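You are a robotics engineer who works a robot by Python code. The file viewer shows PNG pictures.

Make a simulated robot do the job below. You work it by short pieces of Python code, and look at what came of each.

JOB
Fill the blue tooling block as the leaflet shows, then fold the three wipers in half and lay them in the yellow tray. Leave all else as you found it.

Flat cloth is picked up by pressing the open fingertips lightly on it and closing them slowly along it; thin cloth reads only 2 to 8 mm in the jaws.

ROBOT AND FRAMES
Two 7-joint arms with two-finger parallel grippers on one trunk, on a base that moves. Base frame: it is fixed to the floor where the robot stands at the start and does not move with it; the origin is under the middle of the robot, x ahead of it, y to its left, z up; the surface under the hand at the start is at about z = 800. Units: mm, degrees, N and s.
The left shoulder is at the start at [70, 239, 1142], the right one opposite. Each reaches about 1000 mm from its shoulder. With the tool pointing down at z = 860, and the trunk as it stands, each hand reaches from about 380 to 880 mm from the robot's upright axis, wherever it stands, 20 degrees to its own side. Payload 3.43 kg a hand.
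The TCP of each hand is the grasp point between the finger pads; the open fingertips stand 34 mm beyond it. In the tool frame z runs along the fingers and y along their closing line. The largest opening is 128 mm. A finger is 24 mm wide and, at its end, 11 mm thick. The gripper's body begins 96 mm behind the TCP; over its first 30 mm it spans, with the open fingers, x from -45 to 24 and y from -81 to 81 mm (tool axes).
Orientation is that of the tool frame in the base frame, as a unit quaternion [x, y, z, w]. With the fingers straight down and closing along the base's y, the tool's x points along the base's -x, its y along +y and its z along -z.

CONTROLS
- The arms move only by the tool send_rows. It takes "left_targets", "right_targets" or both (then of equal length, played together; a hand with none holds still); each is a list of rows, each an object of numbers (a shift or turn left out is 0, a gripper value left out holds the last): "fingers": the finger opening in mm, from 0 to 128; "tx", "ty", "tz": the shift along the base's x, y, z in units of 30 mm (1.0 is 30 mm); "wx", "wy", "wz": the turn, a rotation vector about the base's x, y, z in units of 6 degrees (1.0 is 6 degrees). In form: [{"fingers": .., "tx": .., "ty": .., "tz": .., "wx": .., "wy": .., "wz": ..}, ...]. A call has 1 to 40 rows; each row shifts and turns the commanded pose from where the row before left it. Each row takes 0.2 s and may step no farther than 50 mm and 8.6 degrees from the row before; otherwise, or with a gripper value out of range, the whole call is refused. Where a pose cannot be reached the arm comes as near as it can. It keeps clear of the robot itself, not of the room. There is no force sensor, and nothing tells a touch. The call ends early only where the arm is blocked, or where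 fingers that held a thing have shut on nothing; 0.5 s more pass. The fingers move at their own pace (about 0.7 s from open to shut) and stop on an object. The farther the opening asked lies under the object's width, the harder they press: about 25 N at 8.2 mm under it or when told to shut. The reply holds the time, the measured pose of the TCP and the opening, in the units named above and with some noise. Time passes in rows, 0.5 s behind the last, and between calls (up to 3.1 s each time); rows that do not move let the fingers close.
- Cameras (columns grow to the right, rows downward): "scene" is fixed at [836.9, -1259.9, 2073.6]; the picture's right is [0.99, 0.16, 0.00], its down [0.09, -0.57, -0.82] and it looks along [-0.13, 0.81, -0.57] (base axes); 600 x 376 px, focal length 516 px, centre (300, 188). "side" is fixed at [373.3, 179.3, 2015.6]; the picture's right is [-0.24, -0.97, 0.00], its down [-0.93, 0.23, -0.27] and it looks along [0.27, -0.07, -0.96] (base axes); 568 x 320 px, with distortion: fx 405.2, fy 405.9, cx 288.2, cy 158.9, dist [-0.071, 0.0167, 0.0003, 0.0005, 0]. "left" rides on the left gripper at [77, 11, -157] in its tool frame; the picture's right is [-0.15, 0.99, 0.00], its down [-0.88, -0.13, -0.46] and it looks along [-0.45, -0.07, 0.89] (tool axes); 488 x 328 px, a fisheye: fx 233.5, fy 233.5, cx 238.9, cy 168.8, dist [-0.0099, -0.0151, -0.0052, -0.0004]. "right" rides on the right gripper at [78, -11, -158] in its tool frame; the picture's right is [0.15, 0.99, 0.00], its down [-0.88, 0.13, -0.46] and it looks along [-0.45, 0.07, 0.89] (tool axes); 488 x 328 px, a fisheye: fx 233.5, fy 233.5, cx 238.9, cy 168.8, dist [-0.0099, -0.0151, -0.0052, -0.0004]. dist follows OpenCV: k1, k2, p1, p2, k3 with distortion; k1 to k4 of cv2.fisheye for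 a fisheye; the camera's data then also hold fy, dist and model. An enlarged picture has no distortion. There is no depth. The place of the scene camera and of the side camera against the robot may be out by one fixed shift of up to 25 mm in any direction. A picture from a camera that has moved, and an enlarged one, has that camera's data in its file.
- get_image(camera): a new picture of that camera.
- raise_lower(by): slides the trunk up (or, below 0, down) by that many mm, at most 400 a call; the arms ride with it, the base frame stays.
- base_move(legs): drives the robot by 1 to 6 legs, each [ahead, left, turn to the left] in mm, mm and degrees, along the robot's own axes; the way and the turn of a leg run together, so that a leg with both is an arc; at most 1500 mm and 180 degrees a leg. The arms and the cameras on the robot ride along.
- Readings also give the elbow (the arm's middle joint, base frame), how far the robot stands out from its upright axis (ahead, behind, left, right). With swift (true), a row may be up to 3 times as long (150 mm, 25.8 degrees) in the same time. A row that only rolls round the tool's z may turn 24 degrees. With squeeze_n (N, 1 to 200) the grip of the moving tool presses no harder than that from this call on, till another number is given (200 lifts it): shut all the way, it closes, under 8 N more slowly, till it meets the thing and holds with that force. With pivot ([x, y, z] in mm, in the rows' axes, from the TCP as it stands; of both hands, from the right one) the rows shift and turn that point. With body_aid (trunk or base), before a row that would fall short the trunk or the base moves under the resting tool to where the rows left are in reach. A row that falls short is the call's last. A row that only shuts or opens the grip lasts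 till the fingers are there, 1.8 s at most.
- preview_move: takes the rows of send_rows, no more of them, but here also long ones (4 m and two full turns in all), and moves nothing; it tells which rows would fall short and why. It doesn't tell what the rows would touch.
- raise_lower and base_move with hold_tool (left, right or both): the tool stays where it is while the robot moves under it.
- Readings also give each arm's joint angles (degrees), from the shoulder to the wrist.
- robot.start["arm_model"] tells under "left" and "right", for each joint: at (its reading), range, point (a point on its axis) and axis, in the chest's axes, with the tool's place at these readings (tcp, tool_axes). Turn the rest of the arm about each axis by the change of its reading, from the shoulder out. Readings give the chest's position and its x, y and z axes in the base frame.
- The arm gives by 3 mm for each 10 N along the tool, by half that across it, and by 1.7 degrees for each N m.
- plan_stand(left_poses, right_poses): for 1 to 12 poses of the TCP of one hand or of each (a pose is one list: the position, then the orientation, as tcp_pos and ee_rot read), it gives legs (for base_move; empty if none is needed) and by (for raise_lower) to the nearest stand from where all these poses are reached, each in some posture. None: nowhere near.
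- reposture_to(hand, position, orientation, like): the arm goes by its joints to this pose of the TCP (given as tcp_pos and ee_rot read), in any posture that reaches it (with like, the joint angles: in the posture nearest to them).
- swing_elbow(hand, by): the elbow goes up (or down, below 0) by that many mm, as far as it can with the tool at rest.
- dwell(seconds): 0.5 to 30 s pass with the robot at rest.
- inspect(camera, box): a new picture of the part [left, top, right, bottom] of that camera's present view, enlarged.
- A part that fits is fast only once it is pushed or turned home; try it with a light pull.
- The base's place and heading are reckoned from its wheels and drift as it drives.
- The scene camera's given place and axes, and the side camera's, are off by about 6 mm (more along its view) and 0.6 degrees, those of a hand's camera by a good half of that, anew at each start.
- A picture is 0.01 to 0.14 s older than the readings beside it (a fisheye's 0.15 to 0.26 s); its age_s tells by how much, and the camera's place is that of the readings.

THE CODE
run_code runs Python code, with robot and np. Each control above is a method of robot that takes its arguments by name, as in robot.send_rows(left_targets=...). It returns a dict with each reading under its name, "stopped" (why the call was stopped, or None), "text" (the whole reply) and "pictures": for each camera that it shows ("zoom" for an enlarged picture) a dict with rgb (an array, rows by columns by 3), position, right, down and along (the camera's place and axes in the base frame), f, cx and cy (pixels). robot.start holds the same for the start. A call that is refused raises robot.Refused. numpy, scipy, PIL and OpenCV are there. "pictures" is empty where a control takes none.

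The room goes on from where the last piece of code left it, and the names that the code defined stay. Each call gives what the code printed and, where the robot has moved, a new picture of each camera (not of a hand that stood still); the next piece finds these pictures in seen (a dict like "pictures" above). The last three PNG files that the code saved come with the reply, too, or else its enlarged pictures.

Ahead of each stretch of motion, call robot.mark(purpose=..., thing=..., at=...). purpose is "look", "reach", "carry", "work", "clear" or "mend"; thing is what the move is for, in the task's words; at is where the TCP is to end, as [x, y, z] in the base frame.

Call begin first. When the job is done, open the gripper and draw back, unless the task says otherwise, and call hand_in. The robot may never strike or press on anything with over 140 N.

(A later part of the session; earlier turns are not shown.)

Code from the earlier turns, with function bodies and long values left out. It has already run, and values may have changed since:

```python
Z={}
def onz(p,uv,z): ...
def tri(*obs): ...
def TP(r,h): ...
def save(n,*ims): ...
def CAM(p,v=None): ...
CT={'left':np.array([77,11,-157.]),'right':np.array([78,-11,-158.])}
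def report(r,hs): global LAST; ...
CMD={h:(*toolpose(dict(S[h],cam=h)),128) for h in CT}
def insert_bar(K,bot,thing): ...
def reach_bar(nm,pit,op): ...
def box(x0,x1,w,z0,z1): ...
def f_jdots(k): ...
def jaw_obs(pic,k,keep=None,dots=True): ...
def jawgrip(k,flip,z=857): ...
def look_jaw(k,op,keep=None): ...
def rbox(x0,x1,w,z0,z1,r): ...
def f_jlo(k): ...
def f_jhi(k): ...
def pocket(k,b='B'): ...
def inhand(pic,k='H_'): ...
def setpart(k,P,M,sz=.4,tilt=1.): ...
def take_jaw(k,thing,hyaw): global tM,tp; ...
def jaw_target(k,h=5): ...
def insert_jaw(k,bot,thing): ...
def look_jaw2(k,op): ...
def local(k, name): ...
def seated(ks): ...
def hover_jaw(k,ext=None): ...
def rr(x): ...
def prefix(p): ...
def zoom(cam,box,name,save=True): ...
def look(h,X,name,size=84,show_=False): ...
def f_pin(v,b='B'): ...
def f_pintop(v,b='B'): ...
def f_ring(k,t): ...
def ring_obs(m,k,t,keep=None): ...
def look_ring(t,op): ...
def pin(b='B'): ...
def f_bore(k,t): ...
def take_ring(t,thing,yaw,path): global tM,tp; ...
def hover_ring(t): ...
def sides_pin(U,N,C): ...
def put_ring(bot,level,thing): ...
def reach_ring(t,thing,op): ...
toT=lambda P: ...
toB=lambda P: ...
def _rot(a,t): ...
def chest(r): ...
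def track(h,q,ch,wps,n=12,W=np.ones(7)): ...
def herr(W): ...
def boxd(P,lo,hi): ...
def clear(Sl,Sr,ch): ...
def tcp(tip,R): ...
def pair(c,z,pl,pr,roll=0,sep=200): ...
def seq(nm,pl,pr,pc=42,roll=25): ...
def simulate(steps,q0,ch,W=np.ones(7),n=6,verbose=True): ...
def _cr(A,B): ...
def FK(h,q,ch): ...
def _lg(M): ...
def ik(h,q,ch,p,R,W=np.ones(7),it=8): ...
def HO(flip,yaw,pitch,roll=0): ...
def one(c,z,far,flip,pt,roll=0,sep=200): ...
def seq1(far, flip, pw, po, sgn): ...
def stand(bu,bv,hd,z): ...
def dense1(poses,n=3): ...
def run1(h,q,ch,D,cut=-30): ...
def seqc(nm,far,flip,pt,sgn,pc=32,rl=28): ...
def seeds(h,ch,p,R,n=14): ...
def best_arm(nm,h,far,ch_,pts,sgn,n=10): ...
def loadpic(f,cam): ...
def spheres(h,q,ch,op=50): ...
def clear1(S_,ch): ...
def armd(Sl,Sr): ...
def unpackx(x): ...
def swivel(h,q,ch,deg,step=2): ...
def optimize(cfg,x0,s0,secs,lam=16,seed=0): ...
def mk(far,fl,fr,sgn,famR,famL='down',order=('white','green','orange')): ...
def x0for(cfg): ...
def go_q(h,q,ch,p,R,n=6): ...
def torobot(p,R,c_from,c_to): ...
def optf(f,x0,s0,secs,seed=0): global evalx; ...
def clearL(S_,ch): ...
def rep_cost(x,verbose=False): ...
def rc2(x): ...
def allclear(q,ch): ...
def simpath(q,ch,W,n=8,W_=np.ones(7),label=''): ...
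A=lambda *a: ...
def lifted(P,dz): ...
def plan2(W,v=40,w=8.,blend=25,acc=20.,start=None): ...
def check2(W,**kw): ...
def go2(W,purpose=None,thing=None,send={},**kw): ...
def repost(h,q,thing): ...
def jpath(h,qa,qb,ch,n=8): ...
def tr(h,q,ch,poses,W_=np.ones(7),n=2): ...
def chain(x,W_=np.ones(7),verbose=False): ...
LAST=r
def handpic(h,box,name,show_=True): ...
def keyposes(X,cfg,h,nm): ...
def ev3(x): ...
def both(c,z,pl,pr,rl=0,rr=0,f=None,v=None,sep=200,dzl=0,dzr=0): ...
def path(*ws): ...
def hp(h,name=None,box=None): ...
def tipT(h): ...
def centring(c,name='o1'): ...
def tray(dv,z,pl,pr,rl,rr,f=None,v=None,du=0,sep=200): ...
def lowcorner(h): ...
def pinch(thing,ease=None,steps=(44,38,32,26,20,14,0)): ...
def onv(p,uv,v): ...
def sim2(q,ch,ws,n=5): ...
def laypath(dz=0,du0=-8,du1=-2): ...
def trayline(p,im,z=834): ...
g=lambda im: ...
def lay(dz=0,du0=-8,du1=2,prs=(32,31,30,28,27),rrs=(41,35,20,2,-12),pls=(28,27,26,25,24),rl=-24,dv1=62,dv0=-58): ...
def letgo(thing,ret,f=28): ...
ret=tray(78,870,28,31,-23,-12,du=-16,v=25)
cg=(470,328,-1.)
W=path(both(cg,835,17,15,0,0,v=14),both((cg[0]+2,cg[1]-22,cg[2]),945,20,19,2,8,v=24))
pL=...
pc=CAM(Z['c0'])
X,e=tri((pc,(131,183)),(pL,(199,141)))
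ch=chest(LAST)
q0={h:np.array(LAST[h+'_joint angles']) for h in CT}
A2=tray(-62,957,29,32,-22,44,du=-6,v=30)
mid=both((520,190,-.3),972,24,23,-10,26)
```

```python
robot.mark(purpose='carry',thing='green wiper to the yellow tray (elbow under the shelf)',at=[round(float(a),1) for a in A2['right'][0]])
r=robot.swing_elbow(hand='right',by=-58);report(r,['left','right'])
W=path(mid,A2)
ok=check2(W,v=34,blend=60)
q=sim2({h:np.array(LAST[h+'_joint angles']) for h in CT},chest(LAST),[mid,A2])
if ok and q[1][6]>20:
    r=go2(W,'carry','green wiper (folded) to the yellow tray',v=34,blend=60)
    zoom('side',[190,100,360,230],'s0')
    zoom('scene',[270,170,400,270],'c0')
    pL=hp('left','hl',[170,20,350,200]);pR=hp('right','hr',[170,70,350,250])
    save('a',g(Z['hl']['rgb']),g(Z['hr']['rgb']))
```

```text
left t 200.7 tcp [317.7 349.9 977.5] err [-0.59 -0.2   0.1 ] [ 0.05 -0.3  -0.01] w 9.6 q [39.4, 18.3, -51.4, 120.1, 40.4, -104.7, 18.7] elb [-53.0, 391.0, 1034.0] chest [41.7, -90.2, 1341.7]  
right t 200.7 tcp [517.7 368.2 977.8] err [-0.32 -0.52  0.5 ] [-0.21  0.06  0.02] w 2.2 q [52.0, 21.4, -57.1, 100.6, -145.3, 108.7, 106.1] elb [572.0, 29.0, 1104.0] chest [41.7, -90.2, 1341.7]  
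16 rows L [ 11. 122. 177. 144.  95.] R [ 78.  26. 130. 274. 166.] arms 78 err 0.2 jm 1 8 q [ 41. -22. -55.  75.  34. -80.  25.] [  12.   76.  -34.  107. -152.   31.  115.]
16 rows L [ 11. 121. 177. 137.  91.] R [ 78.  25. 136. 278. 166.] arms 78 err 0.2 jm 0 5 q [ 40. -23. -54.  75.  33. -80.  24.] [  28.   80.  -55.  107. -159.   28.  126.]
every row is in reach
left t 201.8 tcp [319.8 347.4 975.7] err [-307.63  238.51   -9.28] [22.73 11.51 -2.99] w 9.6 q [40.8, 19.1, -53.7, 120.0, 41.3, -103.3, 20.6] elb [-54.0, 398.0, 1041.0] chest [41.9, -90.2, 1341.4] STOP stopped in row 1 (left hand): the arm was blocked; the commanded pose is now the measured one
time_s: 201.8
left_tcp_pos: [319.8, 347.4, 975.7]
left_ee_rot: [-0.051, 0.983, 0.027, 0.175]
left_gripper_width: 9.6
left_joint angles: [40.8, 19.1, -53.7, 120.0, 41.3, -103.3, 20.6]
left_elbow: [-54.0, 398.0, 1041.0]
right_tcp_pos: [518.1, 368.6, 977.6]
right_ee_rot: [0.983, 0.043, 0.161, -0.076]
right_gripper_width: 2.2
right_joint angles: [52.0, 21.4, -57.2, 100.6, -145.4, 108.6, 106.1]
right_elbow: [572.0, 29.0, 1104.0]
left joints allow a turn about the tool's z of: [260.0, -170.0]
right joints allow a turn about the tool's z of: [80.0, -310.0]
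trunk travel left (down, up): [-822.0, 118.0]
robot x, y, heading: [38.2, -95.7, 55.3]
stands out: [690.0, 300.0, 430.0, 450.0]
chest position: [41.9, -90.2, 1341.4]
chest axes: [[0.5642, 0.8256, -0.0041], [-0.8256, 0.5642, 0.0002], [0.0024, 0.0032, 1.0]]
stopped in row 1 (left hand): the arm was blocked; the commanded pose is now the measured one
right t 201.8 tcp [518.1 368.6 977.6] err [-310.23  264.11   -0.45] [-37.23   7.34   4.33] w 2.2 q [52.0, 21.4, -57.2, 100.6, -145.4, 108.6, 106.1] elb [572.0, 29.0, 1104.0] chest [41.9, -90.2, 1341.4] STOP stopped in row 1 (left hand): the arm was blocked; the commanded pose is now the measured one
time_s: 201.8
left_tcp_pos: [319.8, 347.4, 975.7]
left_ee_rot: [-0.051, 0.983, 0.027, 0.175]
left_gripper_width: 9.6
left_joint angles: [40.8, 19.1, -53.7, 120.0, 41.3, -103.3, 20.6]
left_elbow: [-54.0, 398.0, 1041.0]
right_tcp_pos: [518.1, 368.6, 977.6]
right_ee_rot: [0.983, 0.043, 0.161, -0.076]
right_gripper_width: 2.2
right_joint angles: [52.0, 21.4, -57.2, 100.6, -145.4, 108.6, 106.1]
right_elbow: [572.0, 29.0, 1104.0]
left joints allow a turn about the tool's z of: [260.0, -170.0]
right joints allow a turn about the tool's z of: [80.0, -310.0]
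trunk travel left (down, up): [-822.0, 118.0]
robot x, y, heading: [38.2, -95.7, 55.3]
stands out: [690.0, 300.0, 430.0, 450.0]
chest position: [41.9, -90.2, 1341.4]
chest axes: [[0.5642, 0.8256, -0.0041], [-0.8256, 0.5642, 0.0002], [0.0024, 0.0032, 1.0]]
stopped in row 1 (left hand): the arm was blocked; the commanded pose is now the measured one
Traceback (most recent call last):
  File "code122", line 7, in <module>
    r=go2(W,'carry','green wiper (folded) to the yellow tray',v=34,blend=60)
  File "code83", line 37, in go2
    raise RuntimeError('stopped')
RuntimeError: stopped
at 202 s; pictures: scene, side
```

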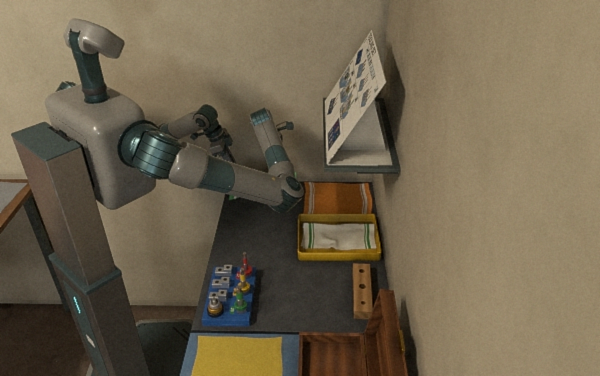

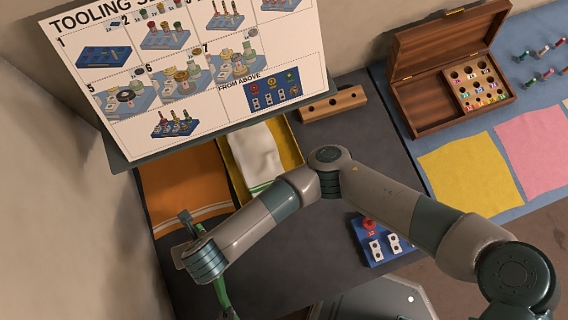

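```python
ch=chest(LAST);q0={h:np.array(LAST[h+'_joint angles']) for h in CT}
print(allclear(q0,ch).round(0),tipT('left'),tipT('right'))
for sw in (-8,-12,-16,-20):
    q=dict(q0);q['left']=swivel('left',q['left'],ch,sw);print(sw,toT(FK('left',q['left'],ch)[2][3]).round(0),allclear(q,ch)[:5].round(0),q['left'].round(0))
robot.mark(purpose='mend',thing='left elbow away from the wall (green wiper held)',at=[round(float(a),1) for a in CMD['left'][0]])
r=robot.swing_elbow(hand='left',by=-52);report(r,['left','right'])
ch=chest(LAST);q0={h:np.array(LAST[h+'_joint angles']) for h in CT}
print(allclear(q0,ch).round(0))
pv_=robot.preview_move(left_targets=[{'ty':-1.}]);print({k:v for k,v in pv_.items() if k!='pictures'})
```

```text
[ -0. 334. 354. 221. 120. 110.  93. 138. 274. 181.  78.] [373.34 304.88 943.36] [572.06 304.01 945.29]
-8 [   3.  370. 1015.] [ 32. 335. 354. 208.  95.] [  36.   15.  -47.  120.   37. -108.   15.]
-12 [   7.  353. 1003.] [ 49. 335. 354. 201.  84.] [  34.   13.  -44.  120.   35. -110.   11.]
-16 [ 12. 335. 993.] [ 66. 334. 354. 194.  74.] [  32.   11.  -41.  120.   32. -112.    8.]
-20 [ 17. 316. 983.] [ 85. 334. 354. 187.  66.] [  30.    8.  -38.  120.   29. -114.    4.]
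left t 203.1 tcp [319.7 347.2 976.1] err [-0.1 -0.2  0.4] [0. 0. 0.] w 9.6 q [31.6, 10.9, -40.9, 120.0, 32.1, -112.3, 8.0] elb [-31.0, 333.0, 993.0] chest [42.1, -90.8, 1341.3]  
right t 203.1 tcp [518.2 368.  977.8] err [ 0.1 -0.6  0.2] [0.11 0.   0.02] w 2.2 q [52.0, 21.4, -57.2, 100.6, -145.3, 108.7, 106.2] elb [572.0, 29.0, 1104.0] chest [42.1, -90.8, 1341.3]  
[ 66. 334. 354. 194.  75. 111.  93. 138. 274. 181.  78.]
{'stopped': None, 'text': 'every row is in reach', 'every row is in reach': ''}
at 203 s; pictures: scene, side
```

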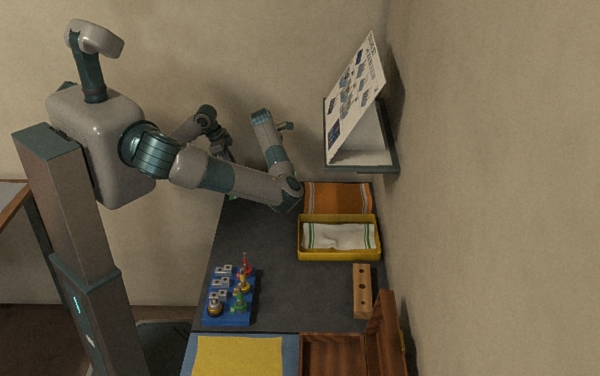

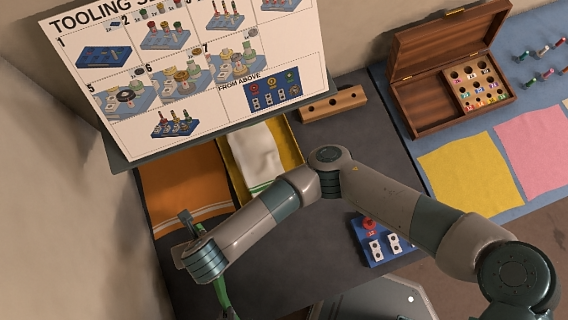

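```python
for h in CT: CMD[h]=(*TP(LAST,h),0)
m0=both((484,272,-.8),950,28,21,0,12,v=25)
mid=both((545,170,-.3),968,30,25,-10,27,v=32)
q=q0
for w in [m0,mid,A2]:
    q,cm,em,jm=sim2(q,ch,[w]);print(cm.round(0),round(em,1),q['left'].round(0),q['right'].round(0),int(jm['left'].min()),int(jm['right'].min()))
W=path(m0,mid)
if check2(W,v=32,blend=15):
    r=go2(W,'carry','green wiper (folded) to the yellow tray',v=32,blend=15)
    ch=chest(LAST);q0={h:np.array(LAST[h+'_joint angles']) for h in CT};print(allclear(q0,ch).round(0))
    W=path(A2);ok=check2(W,v=32);q=sim2(q0,ch,[A2])
    if ok and q[1][6]>20 and q[1][0]>70:
        r=go2(W,'carry','green wiper (folded) to the yellow tray',v=32)
        zoom('side',[190,100,360,230],'s0')
        zoom('scene',[270,170,400,270],'c0')
        pL=hp('left','hl',[170,20,350,200]);pR=hp('right','hr',[170,70,350,250])
        save('a',g(Z['hl']['rgb']),g(Z['hr']['rgb']))
```

```text
[ 70. 335. 332. 177.  58. 119.  88. 130. 277. 174.  82.] 0.2 [  27.   10.  -41.  124.   30. -106.    9.] [  49.   27.  -56.  108. -147.  107.  108.] 3 6
[ 99. 283. 239. 159.  55. 179.  59. 133. 274. 172.  96.] 0.0 [  27.   -2.  -44.  119.   28. -106.   16.] [  36.   48.  -48.  126. -151.   89.  111.] 8 10
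[172. 122. 176. 130.  64.  78.  28. 173. 292. 166.  78.] 0.1 [ 40. -23. -54.  75.  33. -81.  24.] [  12.   76.  -35.  107. -152.   31.  115.] 0 11
7 rows L [ 71. 283. 239. 159.  55.] R [119.  59. 130. 274. 172.] arms 83 err 0.2 jm 5 7 q [  27.   -2.  -44.  119.   28. -106.   16.] [  36.   48.  -48.  126. -151.   89.  111.]
7 rows L [ 70. 283. 239. 157.  53.] R [119.  59. 136. 274. 179.] arms 83 err 0.2 jm 5 7 q [  26.   -2.  -43.  119.   28. -107.   15.] [  42.   51.  -56.  126. -150.   86.  116.]
every row is in reach
left t 205.2 tcp [402.  229.  996.8] err [ 0.03  0.27 -0.62] [-0.18 -0.08 -0.08] w 9.6 q [28.7, 0.4, -46.0, 119.9, 30.6, -104.5, 19.1] elb [24.0, 273.0, 976.0] chest [42.5, -91.7, 1340.7]  
right t 205.2 tcp [605.1 234.3 996.1] err [-0.39  0.11  0.24] [-0.23  0.28 -0.16] w 2.2 q [45.5, 52.6, -60.7, 126.8, -149.0, 85.3, 119.2] elb [663.0, -178.0, 1154.0] chest [42.5, -91.7, 1340.7]  
[133. 284. 237. 163.  60. 218.  59. 205. 271. 222. 100.]
11 rows L [136. 121. 176. 132.  61.] R [ 78.  26. 206. 276. 166.] arms 78 err 0.3 jm 0 6 q [ 40. -23. -54.  75.  33. -81.  24.] [  28.   79.  -54.  107. -158.   29.  125.]
11 rows L [137. 121. 176. 129.  61.] R [ 78.  26. 206. 276. 166.] arms 78 err 0.3 jm 0 4 q [ 40. -23. -54.  75.  33. -81.  24.] [  33.   80.  -61.  107. -160.   28.  128.]
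every row is in reach
left t 207.3 tcp [402.9 225.9 996.5] err [-224.53  117.01   11.52] [11.99  0.5  -0.67] w 9.6 q [49.1, 13.2, -69.6, 119.9, 43.6, -86.3, 43.1] elb [9.0, 407.0, 1072.0] chest [42.8, -92.2, 1341.1] STOP stopped in row 1 (left hand): the arm was blocked; the commanded pose is now the measured one
time_s: 207.3
left_tcp_pos: [402.9, 225.9, 996.5]
left_ee_rot: [-0.08, 0.959, -0.069, 0.263]
left_gripper_width: 9.6
left_joint angles: [49.1, 13.2, -69.6, 119.9, 43.6, -86.3, 43.1]
left_elbow: [9.0, 407.0, 1072.0]
right_tcp_pos: [605.1, 233.4, 995.9]
right_ee_rot: [0.951, 0.006, 0.194, -0.238]
right_gripper_width: 2.2
right_joint angles: [45.4, 52.6, -60.7, 126.8, -149.1, 85.4, 119.2]
right_elbow: [662.0, -178.0, 1154.0]
left joints allow a turn about the tool's z of: [320.0, -130.0]
right joints allow a turn about the tool's z of: [90.0, -340.0]
trunk travel left (down, up): [-821.0, 119.0]
robot x, y, heading: [38.2, -95.8, 55.3]
stands out: [620.0, 300.0, 380.0, 640.0]
chest position: [42.8, -92.2, 1341.1]
chest axes: [[0.5642, 0.8256, -0.0032], [-0.8256, 0.5642, 0.0016], [0.0031, 0.0018, 1.0]]
stopped in row 1 (left hand): the arm was blocked; the commanded pose is now the measured one
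right t 207.3 tcp [605.1 233.4 995.9] err [-223.23  128.91   17.85] [-17.79   3.8    3.16] w 2.2 q [45.4, 52.6, -60.7, 126.8, -149.1, 85.4, 119.2] elb [662.0, -178.0, 1154.0] chest [42.8, -92.2, 1341.1] STOP stopped in row 1 (left hand): the arm was blocked; the commanded pose is now the measured one
time_s: 207.3
left_tcp_pos: [402.9, 225.9, 996.5]
left_ee_rot: [-0.08, 0.959, -0.069, 0.263]
left_gripper_width: 9.6
left_joint angles: [49.1, 13.2, -69.6, 119.9, 43.6, -86.3, 43.1]
left_elbow: [9.0, 407.0, 1072.0]
right_tcp_pos: [605.1, 233.4, 995.9]
right_ee_rot: [0.951, 0.006, 0.194, -0.238]
right_gripper_width: 2.2
right_joint angles: [45.4, 52.6, -60.7, 126.8, -149.1, 85.4, 119.2]
right_elbow: [662.0, -178.0, 1154.0]
left joints allow a turn about the tool's z of: [320.0, -130.0]
right joints allow a turn about the tool's z of: [90.0, -340.0]
trunk travel left (down, up): [-821.0, 119.0]
robot x, y, heading: [38.2, -95.8, 55.3]
stands out: [620.0, 300.0, 380.0, 640.0]
chest position: [42.8, -92.2, 1341.1]
chest axes: [[0.5642, 0.8256, -0.0032], [-0.8256, 0.5642, 0.0016], [0.0031, 0.0018, 1.0]]
stopped in row 1 (left hand): the arm was blocked; the commanded pose is now the measured one
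Traceback (most recent call last):
  File "code124", line 13, in <module>
    r=go2(W,'carry','green wiper (folded) to the yellow tray',v=32)
  File "code83", line 37, in go2
    raise RuntimeError('stopped')
RuntimeError: stopped
at 207 s; pictures: scene, right, left, side
```

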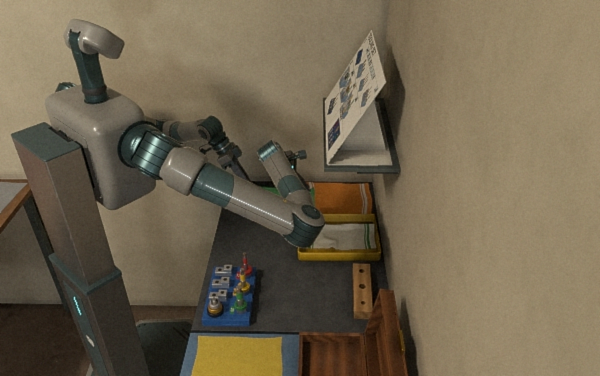

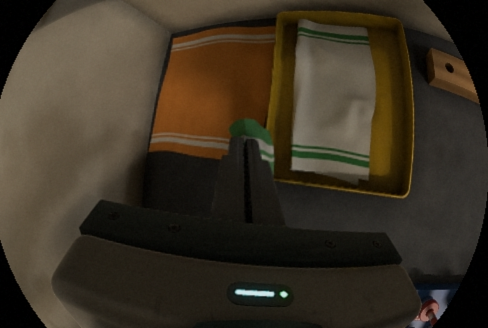

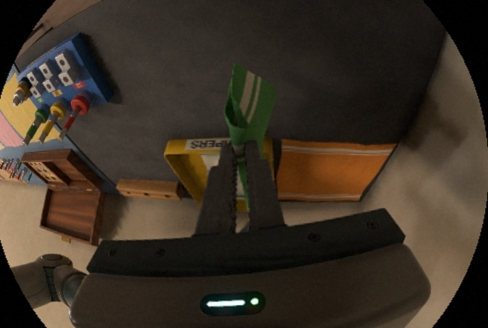

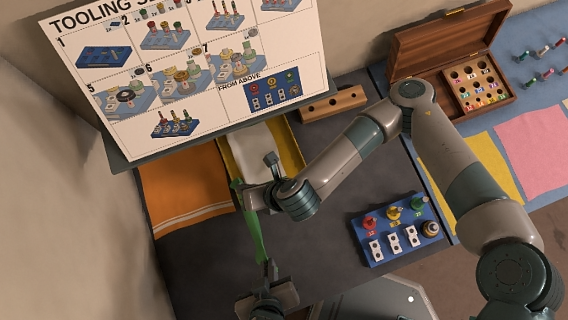

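```python
ch=chest(LAST);q0={h:np.array(LAST[h+'_joint angles']) for h in CT}
print(allclear(q0,ch).round(0),tipT('left'),tipT('right'))
for sw in (-6,-10,-14,-18,-22):
    q=dict(q0);q['left']=swivel('left',q['left'],ch,sw);o=[toT(FK('left',q['left'],ch)[2][3]).round(0),allclear(q,ch)[0].round(0)]
    for w in [A2]+lay(dz=5)+[ret]:
        q,cm,em,jm=sim2(q,ch,[w]);o.append((int(cm[0]),int(cm[6]),int(jm['left'].min()),int(jm['right'].min())))
    print(sw,o,q['left'].round(0))
```

```text
[  2. 284. 234. 212. 150. 218.  59. 205. 270. 222. 100.] [445.58 167.53 967.1 ] [644.39 168.6  967.91]
-6 [array([  59.,  380., 1050.]), np.float64(23.0), (48, 27, 4, 5), (167, 44, 4, 6), (167, 42, 5, 10), (151, 26, 5, 17), (144, 22, 7, 22), (145, 19, 7, 22), (114, 10, 8, 19)] [ 48.  -9. -60.  65.  53. -65.  14.]
-10 [array([  58.,  365., 1035.]), np.float64(38.0), (62, 27, 3, 5), (177, 44, 3, 6), (177, 42, 4, 10), (161, 26, 4, 17), (152, 22, 6, 22), (152, 19, 6, 22), (122, 10, 7, 19)] [ 46. -10. -57.  65.  51. -67.  12.]
-14 [array([  57.,  348., 1022.]), np.float64(54.0), (78, 27, 2, 5), (189, 44, 2, 6), (188, 42, 3, 10), (170, 26, 3, 17), (160, 22, 5, 22), (160, 19, 5, 22), (132, 10, 7, 19)] [ 45. -11. -54.  65.  48. -69.  11.]
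-18 [array([  57.,  331., 1010.]), np.float64(71.0), (95, 27, 1, 5), (200, 44, 1, 6), (199, 42, 2, 10), (180, 26, 2, 17), (168, 22, 4, 22), (167, 19, 4, 22), (141, 10, 6, 19)] [ 43. -12. -51.  65.  46. -71.   9.]
-22 [array([ 57., 312., 999.]), np.float64(88.0), (112, 27, 0, 5), (212, 44, 0, 6), (210, 42, 0, 10), (190, 26, 1, 17), (177, 22, 3, 22), (174, 19, 4, 22), (151, 10, 5, 19)] [ 42. -13. -48.  65.  43. -72.   7.]
at 207 s; pictures: none, as the robot has not moved
```

```python
qs=dict(q0);qs['left']=swivel('left',q0['left'],ch,-12)
for pl in (29,35,40,45,50):
    o=[]
    for rl in (-22,-30,-38,-46):
        q,cm,em,jm=sim2(qs,ch,[tray(-58,957,pl,33,rl,44,du=-6)]);o.append((rl,int(jm['left'].min()),int(cm[10])))
    print(pl,o)
def worst(q):
    o=[]
    for sw in (0,15,30,45,60):
        qq=dict(q);qq['left']=swivel('left',q['left'],ch,sw);o.append((int(allclear(qq,ch)[0]),int(qq['left'][1])))
    return o
for t in (.4,.6,.8,1):
    u=545+(753-545)*t;v=168+(22-168)*t
    q,cm,em,jm=sim2(qs,ch,[both((u,v,0),968-11*t,30+5*t,25+8*t,-10-20*t,27+17*t)]);print(t,int(u),int(v),int(jm['left'].min()),worst(q))
```

```text
29 [(-22, 3, 75), (-30, 4, 75), (-38, 5, 75), (-46, 6, 76)]
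35 [(-22, 5, 76), (-30, 6, 76), (-38, 7, 76), (-46, 8, 77)]
40 [(-22, 7, 77), (-30, 8, 76), (-38, 8, 77), (-46, 9, 78)]
45 [(-22, 8, 78), (-30, 9, 77), (-38, 10, 77), (-46, 10, 78)]
50 [(-22, 9, 78), (-30, 10, 78), (-38, 10, 78), (-46, 11, 79)]
0.4 628 109 22 [(95, 0), (43, 3), (5, 6), (-14, 6), (-17, 4)]
0.6 669 80 17 [(121, -5), (71, -1), (34, 1), (13, 1), (8, 0)]
0.8 711 51 12 [(149, -10), (101, -6), (65, -4), (44, -3), (39, -4)]
1 753 22 6 [(178, -16), (134, -12), (101, -9), (80, -9), (73, -10)]
at 207 s; pictures: none, as the robot has not moved
```

```python
robot.mark(purpose='mend',thing='left elbow away from the wall (green wiper held)',at=[round(float(a),1) for a in CMD['left'][0]])
r=robot.swing_elbow(hand='left',by=-48);report(r,['left','right'])
for h in CT: CMD[h]=(*TP(LAST,h),0)
ch=chest(LAST);q0={h:np.array(LAST[h+'_joint angles']) for h in CT};print(allclear(q0,ch).round(0))
P8=both((713,52,.3),963,34,31,-26,40,v=32)
q,cm,em,jm=sim2(q0,ch,[P8]);print(cm.round(0),int(jm['left'].min()),int(jm['right'].min()),q)
W=path(P8)
if check2(W,v=32) and jm['left'].min()>10 and jm['right'].min()>7 and cm[6]>22 and cm[0]>35:
    r=go2(W,'carry','green wiper (folded) to the yellow tray',v=32)
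    zoom('side',[190,100,360,230],'s0')
    zoom('scene',[270,170,400,270],'c0')
    pL=hp('left','hl',[170,20,350,200]);pR=hp('right','hr',[170,70,350,250])
    save('a',g(Z['hl']['rgb']),g(Z['hr']['rgb']))
```

```text
left t 208.8 tcp [402.9 225.3 996.5] err [ 0.  -0.6  0. ] [-0.11 -0.01 -0.03] w 9.6 q [39.6, 8.7, -59.1, 119.9, 39.0, -94.6, 33.6] elb [11.0, 355.0, 1023.0] chest [42.7, -92.1, 1341.2]  
right t 208.8 tcp [605.2 233.5 996.2] err [0.1 0.1 0.3] [0. 0. 0.] w 2.2 q [45.4, 52.6, -60.6, 126.8, -149.1, 85.4, 119.2] elb [662.0, -179.0, 1154.0] chest [42.7, -92.1, 1341.2]  
[ 52. 285. 233. 191. 103. 218.  59. 205. 271. 223. 101.]
[ 71. 157. 180. 168. 102. 115.  23. 207. 285. 182.  81.] 11 9 {'left': array([ 39.89, -11.46, -57.75,  89.06,  39.26, -76.14,  30.5 ]), 'right': array([  31.64,   75.78,  -55.02,  113.62, -154.54,   41.59,  120.82])}
9 rows L [ 55. 157. 181. 168. 102.] R [115.  22. 207. 277. 182.] arms 81 err 0.2 jm 12 9 q [ 40. -11. -58.  89.  39. -76.  31.] [  32.   76.  -55.  114. -155.   42.  121.]
9 rows L [ 55. 157. 181. 164. 101.] R [115.  22. 207. 277. 182.] arms 81 err 0.2 jm 11 8 q [ 39. -12. -56.  89.  38. -77.  29.] [  36.   77.  -61.  114. -156.   41.  123.]
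every row is in reach
left t 211.2 tcp [580.9 139.4 987.9] err [ 0.19  0.57 -0.81] [-0.17  0.04  0.02] w 2.6 q [39.6, -11.3, -57.7, 90.0, 38.9, -76.5, 30.8] elb [129.0, 265.0, 1033.0] chest [43.8, -93.0, 1341.0]  
right t 211.2 tcp [784.1 134.8 985.9] err [-0.54  0.59  0.25] [-0.04  0.12 -0.07] w 2.2 q [30.8, 76.1, -53.9, 114.6, -154.6, 42.1, 121.0] elb [660.0, -335.0, 1241.0] chest [43.8, -93.0, 1341.0]
at 212 s; pictures: scene, right, left, side, s0.png, c0.png, a.png
```

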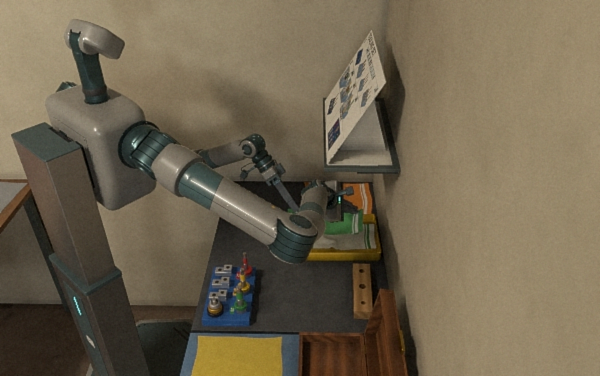

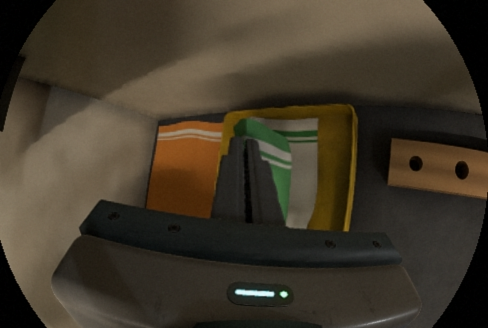

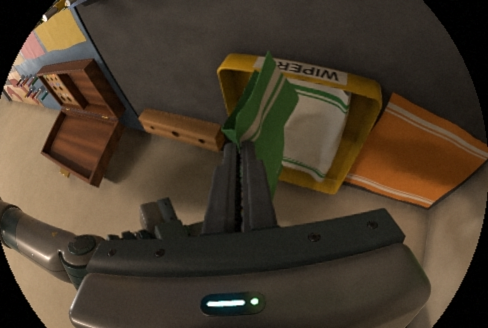

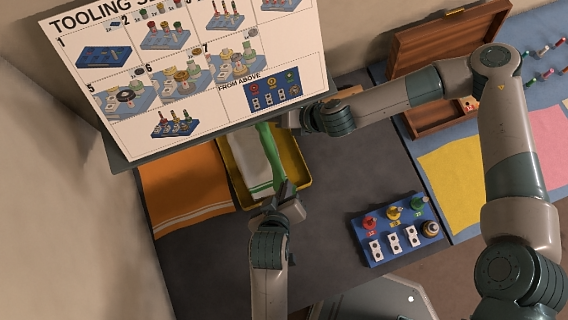

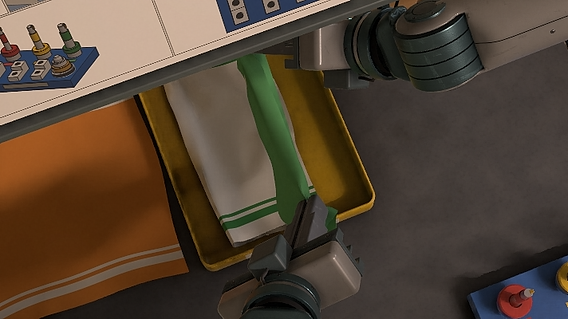

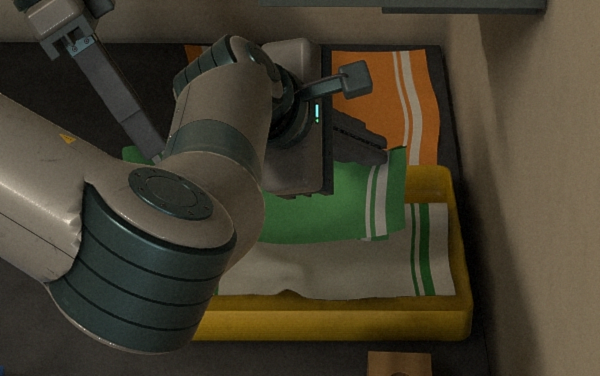

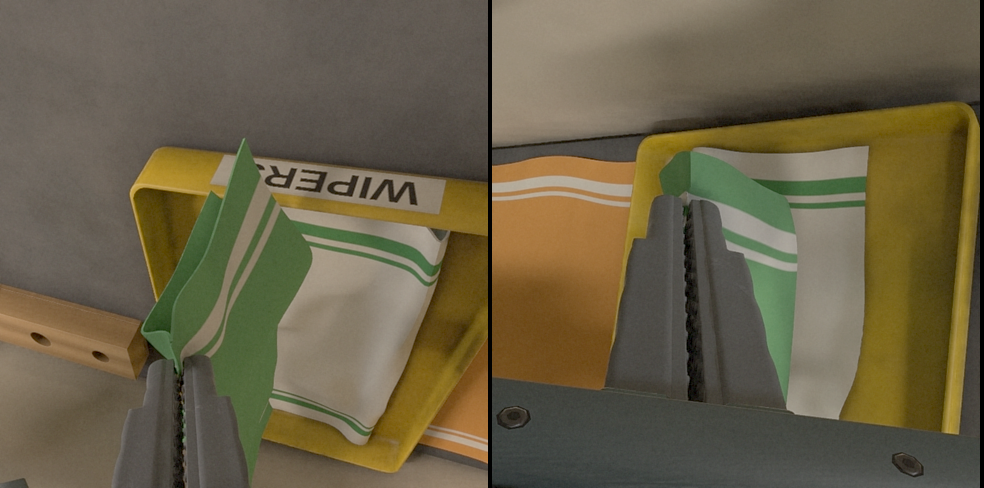

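```python
pc=CAM(Z['c0']);ps=CAM(Z['s0'])
print(tipT('left'),tipT('right'))
for nm,uv in [('L half',(244,138)),('R half',(211,191)),('top',(142,330)),('wave',(312,252))]:
    print(nm,[toT(onz(pL,uv,z)).round(0) for z in (960,860,850,840,830,820)])
X,e=tri((pc,(404,232)),(pR,(296,203)));print('far bottom',toT(X),e)
X,e=tri((pc,(405,147)),(pR,(200,150)));print('far top',toT(X),e)
print('near top',onv(pc,(123,150),45))
zoom('scene',[325,200,385,250],'c1');zoom('side',[245,150,305,210],'s1')
save('a',g(Z['c1']['rgb']),g(Z['s1']['rgb']))
```

```text
[613.24  51.95 962.21] [812.51  53.15 963.2 ]
L half [array([502.,  80., 960.]), array([569.,  48., 860.]), array([576.,  44., 850.]), array([582.,  41., 840.]), array([589.,  38., 830.]), array([596.,  35., 820.])]
R half [array([517.,  71., 960.]), array([598.,  30., 860.]), array([607.,  26., 850.]), array([615.,  22., 840.]), array([623.,  18., 830.]), array([631.,  14., 820.])]
top [array([585.,  38., 960.]), array([732., -36., 860.]), array([747., -44., 850.]), array([762., -51., 840.]), array([777., -58., 830.]), array([792., -66., 820.])]
wave [array([531.,  98., 960.]), array([627.,  84., 860.]), array([636.,  83., 850.]), array([646.,  81., 840.]), array([655.,  80., 830.]), array([665.,  78., 820.])]
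far bottom [843.46  53.77 868.7 ] [0.9 0.9]
far top [836.15  40.31 980.1 ] [0.38 0.38]
near top [579.74  45.   970.45]
at 213 s; pictures: c1.png, s1.png, a.png
```

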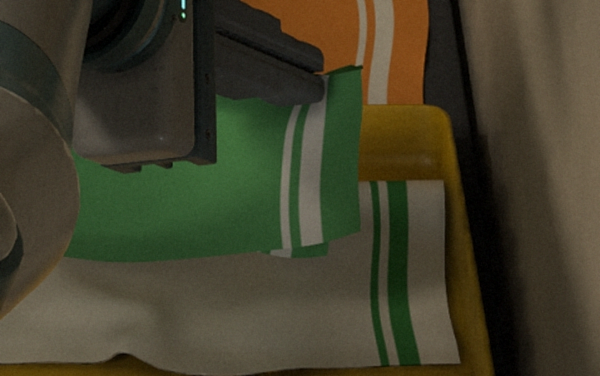

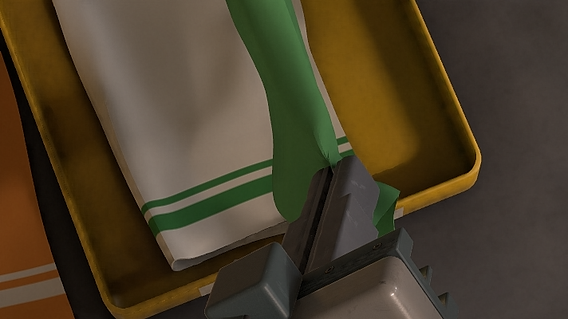

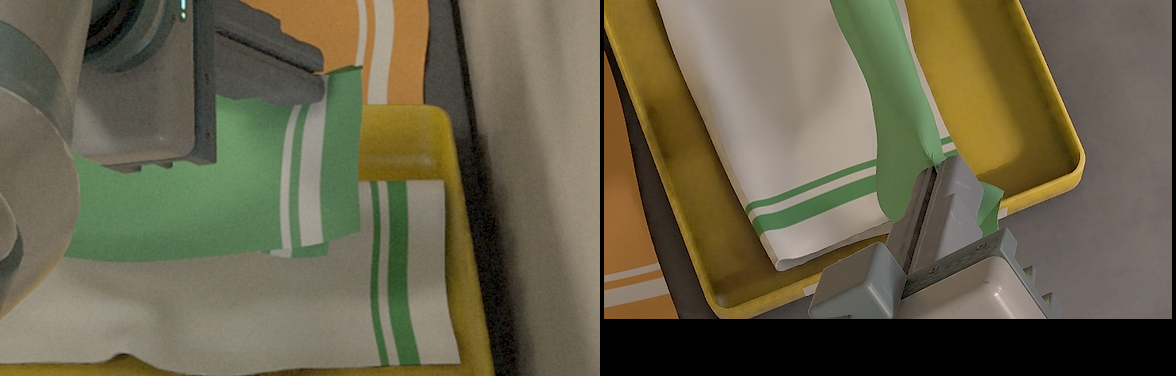

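```python
ch=chest(LAST);q0={h:np.array(LAST[h+'_joint angles']) for h in CT}
def lay2(du=6,dv0=-46,dv1=58,zt=923,z1=838,pls=(37,37,32,28,25),rls=(-22,-16,-15,-17,-20),prs=(33,34,32,30,28),rrs=(38,24,10,-2,-10)):
    gg=[(dv0+4,956,24),(dv0,zt,18),(dv0+(dv1-dv0)*.45,zt-(zt-z1)*.28,24),(dv0+(dv1-dv0)*.8,zt-(zt-z1)*.68,24),(dv1,z1,18)]
    return [tray(dv,z,pl,pr,rl,rr,du=du,v=v) for (dv,z,v),pl,pr,rl,rr in zip(gg,pls,prs,rls,rrs)]
ret2=tray(70,874,28,33,-22,-8,du=-16,v=25)
for sw in (0,-4,-7):
    q=dict(q0);q['right']=swivel('right',q['right'],ch,sw);o=[toT(FK('right',q['right'],ch)[2][3]).round(0)]
    for w in lay2()+[ret2]:
        q,cm,em,jm=sim2(q,ch,[w]);o.append((int(cm[6]),int(cm[5]),int(cm[10]),int(jm['left'].min()),int(jm['right'].min())))
    print(sw,o)
```

```text
0 [array([ 614., -418., 1240.]), (20, 69, 77, 5, 10), (28, 70, 77, 5, 14), (19, 66, 69, 5, 17), (21, 59, 55, 6, 19), (25, 52, 52, 6, 20), (25, 60, 40, 7, 16)]
-4 [array([ 606., -422., 1220.]), (20, 69, 77, 5, 12), (28, 70, 77, 5, 16), (29, 66, 69, 5, 17), (33, 59, 55, 6, 16), (43, 52, 52, 6, 15), (43, 60, 40, 7, 11)]
-7 [array([ 599., -424., 1205.]), (21, 69, 77, 5, 13), (28, 70, 77, 5, 16), (33, 66, 69, 5, 16), (39, 59, 54, 6, 14), (53, 52, 52, 6, 13), (54, 60, 40, 7, 9)]
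at 213 s; pictures: none, as the robot has not moved
```

```python
W=path(*lay2(prs=(35,35,33,31,28),rrs=(38,24,13,0,-9)))
if check2(W,blend=10):
    r=go2(W,'carry','green wiper (folded) into the yellow tray',blend=10)
    zoom('side',[215,130,335,220],'s0')
    zoom('scene',[285,200,395,270],'c0')
    pL=hp('left','hl',[90,40,330,240]);pR=hp('right','hr',[170,60,410,260])
    save('a',g(Z['hl']['rgb']),g(Z['hr']['rgb']))
    print(tipT('left'),tipT('right'))
```

```text
13 rows L [160. 135. 179. 155. 102.] R [ 53.  23. 201. 331. 107.] arms 53 err 0.2 jm 5 9 q [ 47. -17. -57.  52.  47. -65.   8.] [  56.   37.  -70.   68. -144.   82.   79.]
13 rows L [160. 135. 179. 153. 102.] R [ 53.  23. 172. 318. 107.] arms 53 err 0.2 jm 5 9 q [ 46. -18. -55.  52.  45. -66.   7.] [  51.   36.  -59.   68. -150.   85.   74.]
every row is in reach
left t 216.7 tcp [626.  230.4 866.7] err [-0.29  1.27 -0.68] [ 0.23 -0.19 -0.03] w 2.6 q [49.6, -14.9, -64.1, 54.0, 52.0, -62.6, 11.8] elb [174.0, 284.0, 1089.0] chest [44.3, -91.2, 1341.7]  
right t 216.7 tcp [823.  251.7 867.9] err [-0.65  1.52 -0.19] [ 0.06 -0.01  0.04] w 1.9 q [56.1, 38.2, -69.8, 69.8, -143.8, 82.1, 79.7] elb [645.0, -59.0, 1153.0] chest [44.3, -91.2, 1341.7]  
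[664.98 138.52 837.34] [864.56 140.5  837.81]
at 217 s; pictures: scene, right, left, side, s0.png, c0.png, a.png
```

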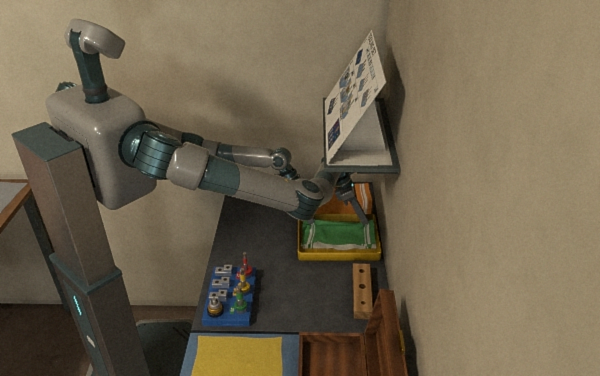

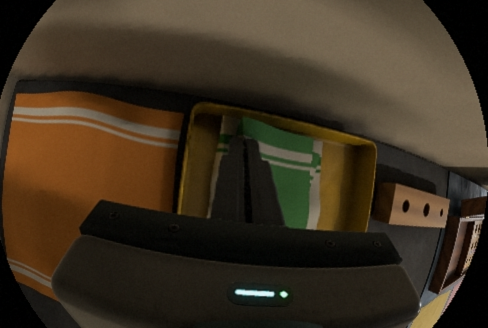

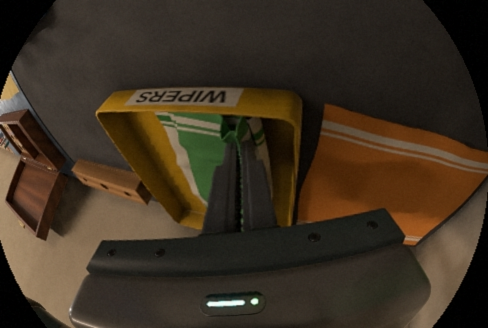

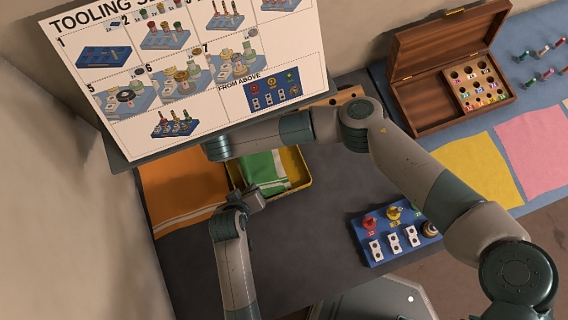

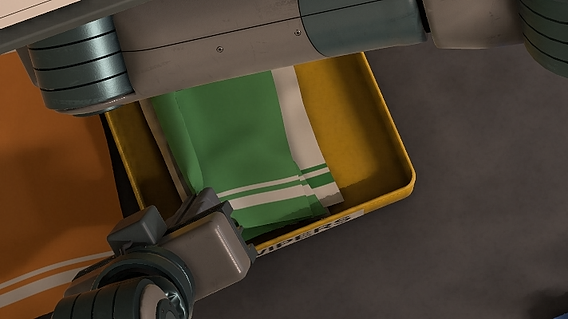

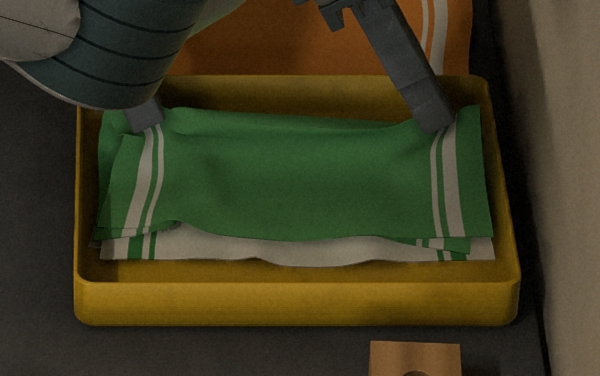

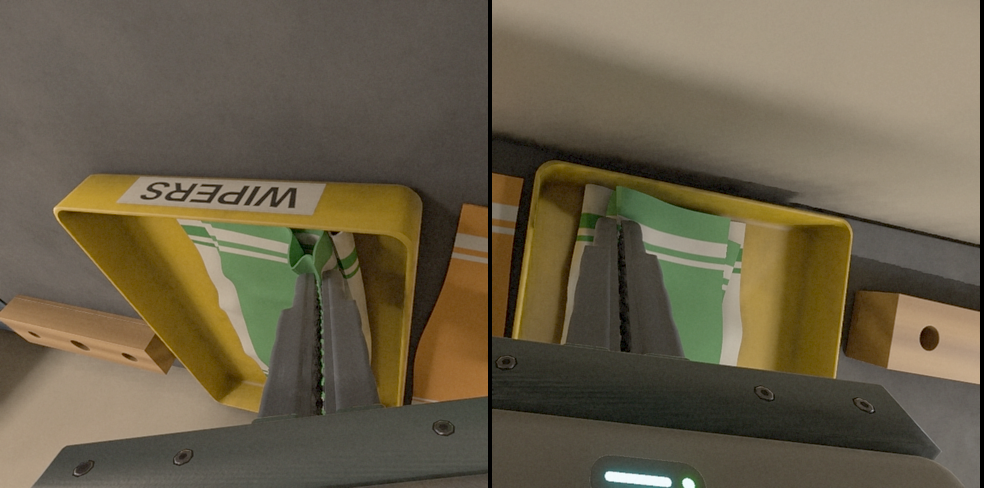

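```python
ret2=tray(76,876,28,34,-20,-6,du=-10,v=25)
if check2(path(ret2)):
    r=letgo('green wiper',ret2,f=34)
    zoom('side',[215,130,335,220],'s0')
    zoom('scene',[285,200,395,270],'c0')
    pL=hp('left','hl',[90,40,330,240]);pR=hp('right','hr',[170,60,410,260])
    save('a',g(Z['hl']['rgb']),g(Z['hr']['rgb']))
```

```text
4 rows L [112. 161. 250. 185. 106.] R [ 58.  27. 203. 333. 111.] arms 36 err 0.1 jm 8 15 q [ 49. -10. -63.  65.  51. -66.  16.] [  56.   40.  -70.   79. -149.   86.   86.]
4 rows L [110. 161. 250. 185. 106.] R [ 58.  26. 203. 333. 111.] arms 36 err 0.1 jm 8 15 q [ 50.  -9. -64.  65.  52. -65.  17.] [  57.   40.  -71.   79. -149.   85.   86.]
every row is in reach
left t 218.7 tcp [606.3 245.6 903.9] err [-0.27  1.14 -0.72] [0.16 0.29 0.13] w 33.7 q [49.3, -9.4, -63.0, 66.3, 50.4, -66.3, 17.2] elb [146.0, 312.0, 1081.0] chest [44.2, -91.2, 1341.7]  
right t 218.7 tcp [801.7 265.  903.8] err [-0.96  1.18 -0.65] [-0.2  -0.04 -0.09] w 34.0 q [56.4, 39.7, -70.2, 79.7, -149.1, 86.3, 86.7] elb [650.0, -68.0, 1158.0] chest [44.2, -91.2, 1341.7]
at 219 s; pictures: scene, right, left, side, s0.png, c0.png, a.png
```

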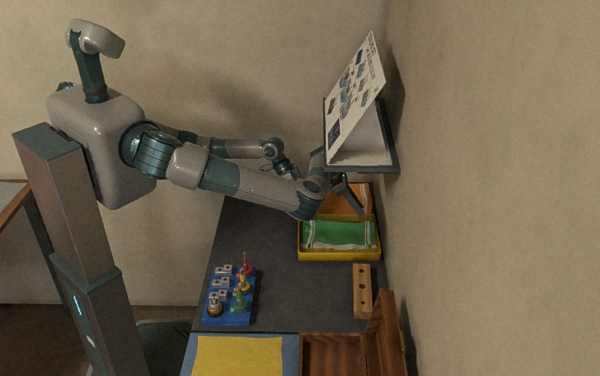

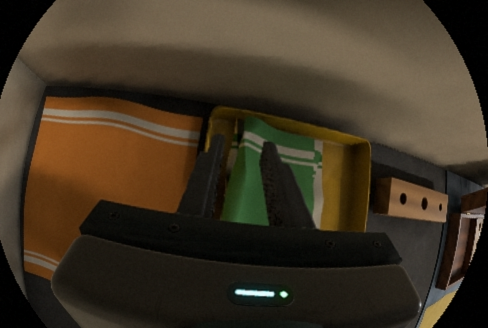

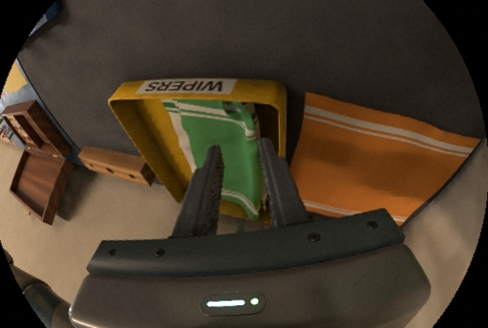

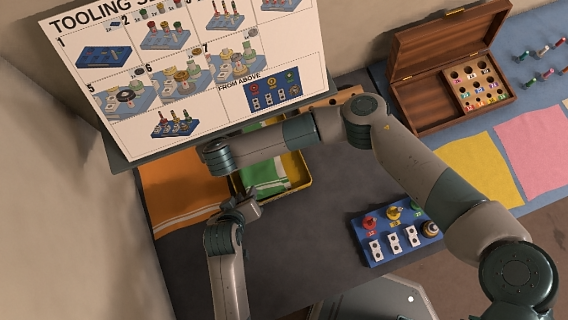

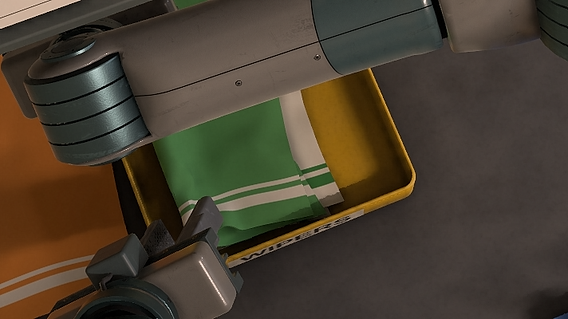

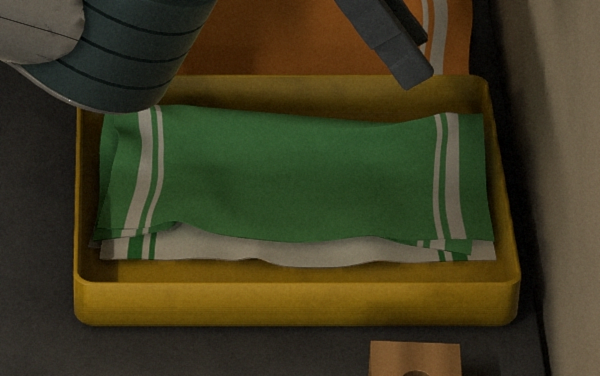

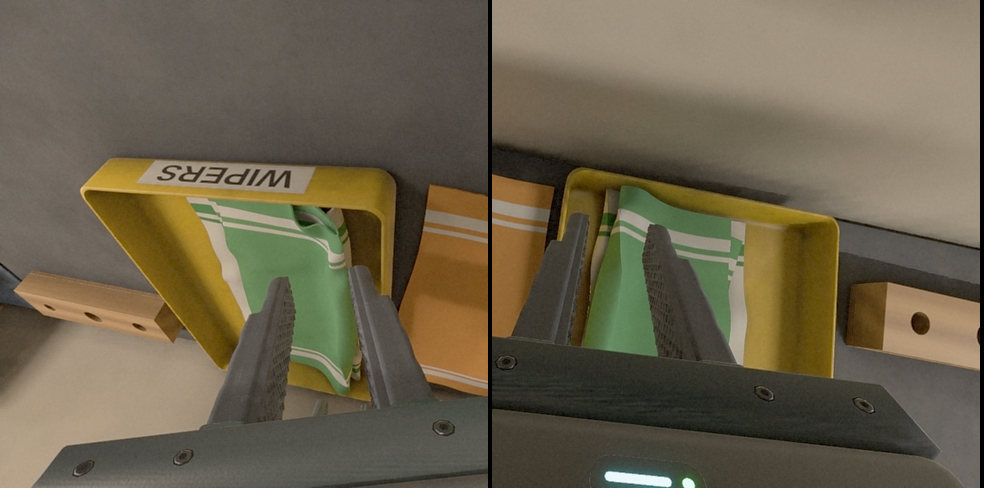

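```python
pL2=hp('left','hl2',[205,110,275,180]);pR2=hp('right','hr2',[215,105,285,175])
save('a',g(Z['hl2']['rgb']),g(Z['hr2']['rgb']))
zoom('scene',[298,215,338,255],'c1',save=False);zoom('scene',[345,215,385,255],'c2',save=False)
save('b',g(Z['c1']['rgb']),g(Z['c2']['rgb']))
pc=CAM(Z['c0'])
X,e=tri((pc,(484,114)),(pR,(130,186)));print('far fold top',toT(X),e)
X,e=tri((pc,(492,237)),(pR,(240,221)));print('far hem top layer',toT(X),e)
X,e=tri((pc,(471,254)),(pR,(247,247)));print('far hem low layer?',toT(X),e)
X,e=tri((pc,(146,106)),(pL,(338,255)));print('near fold at stripe',toT(X),e)
```

```text
far fold top [894.71 151.95 837.15] [0.32 0.32]
far hem top layer [892.68  51.29 812.51] [0.2 0.2]
far hem low layer? [875.67  39.61 806.96] [2.53 2.53]
near fold at stripe [659.29 157.   837.39] [0.7 0.7]
at 219 s; pictures: a.png, b.png
```

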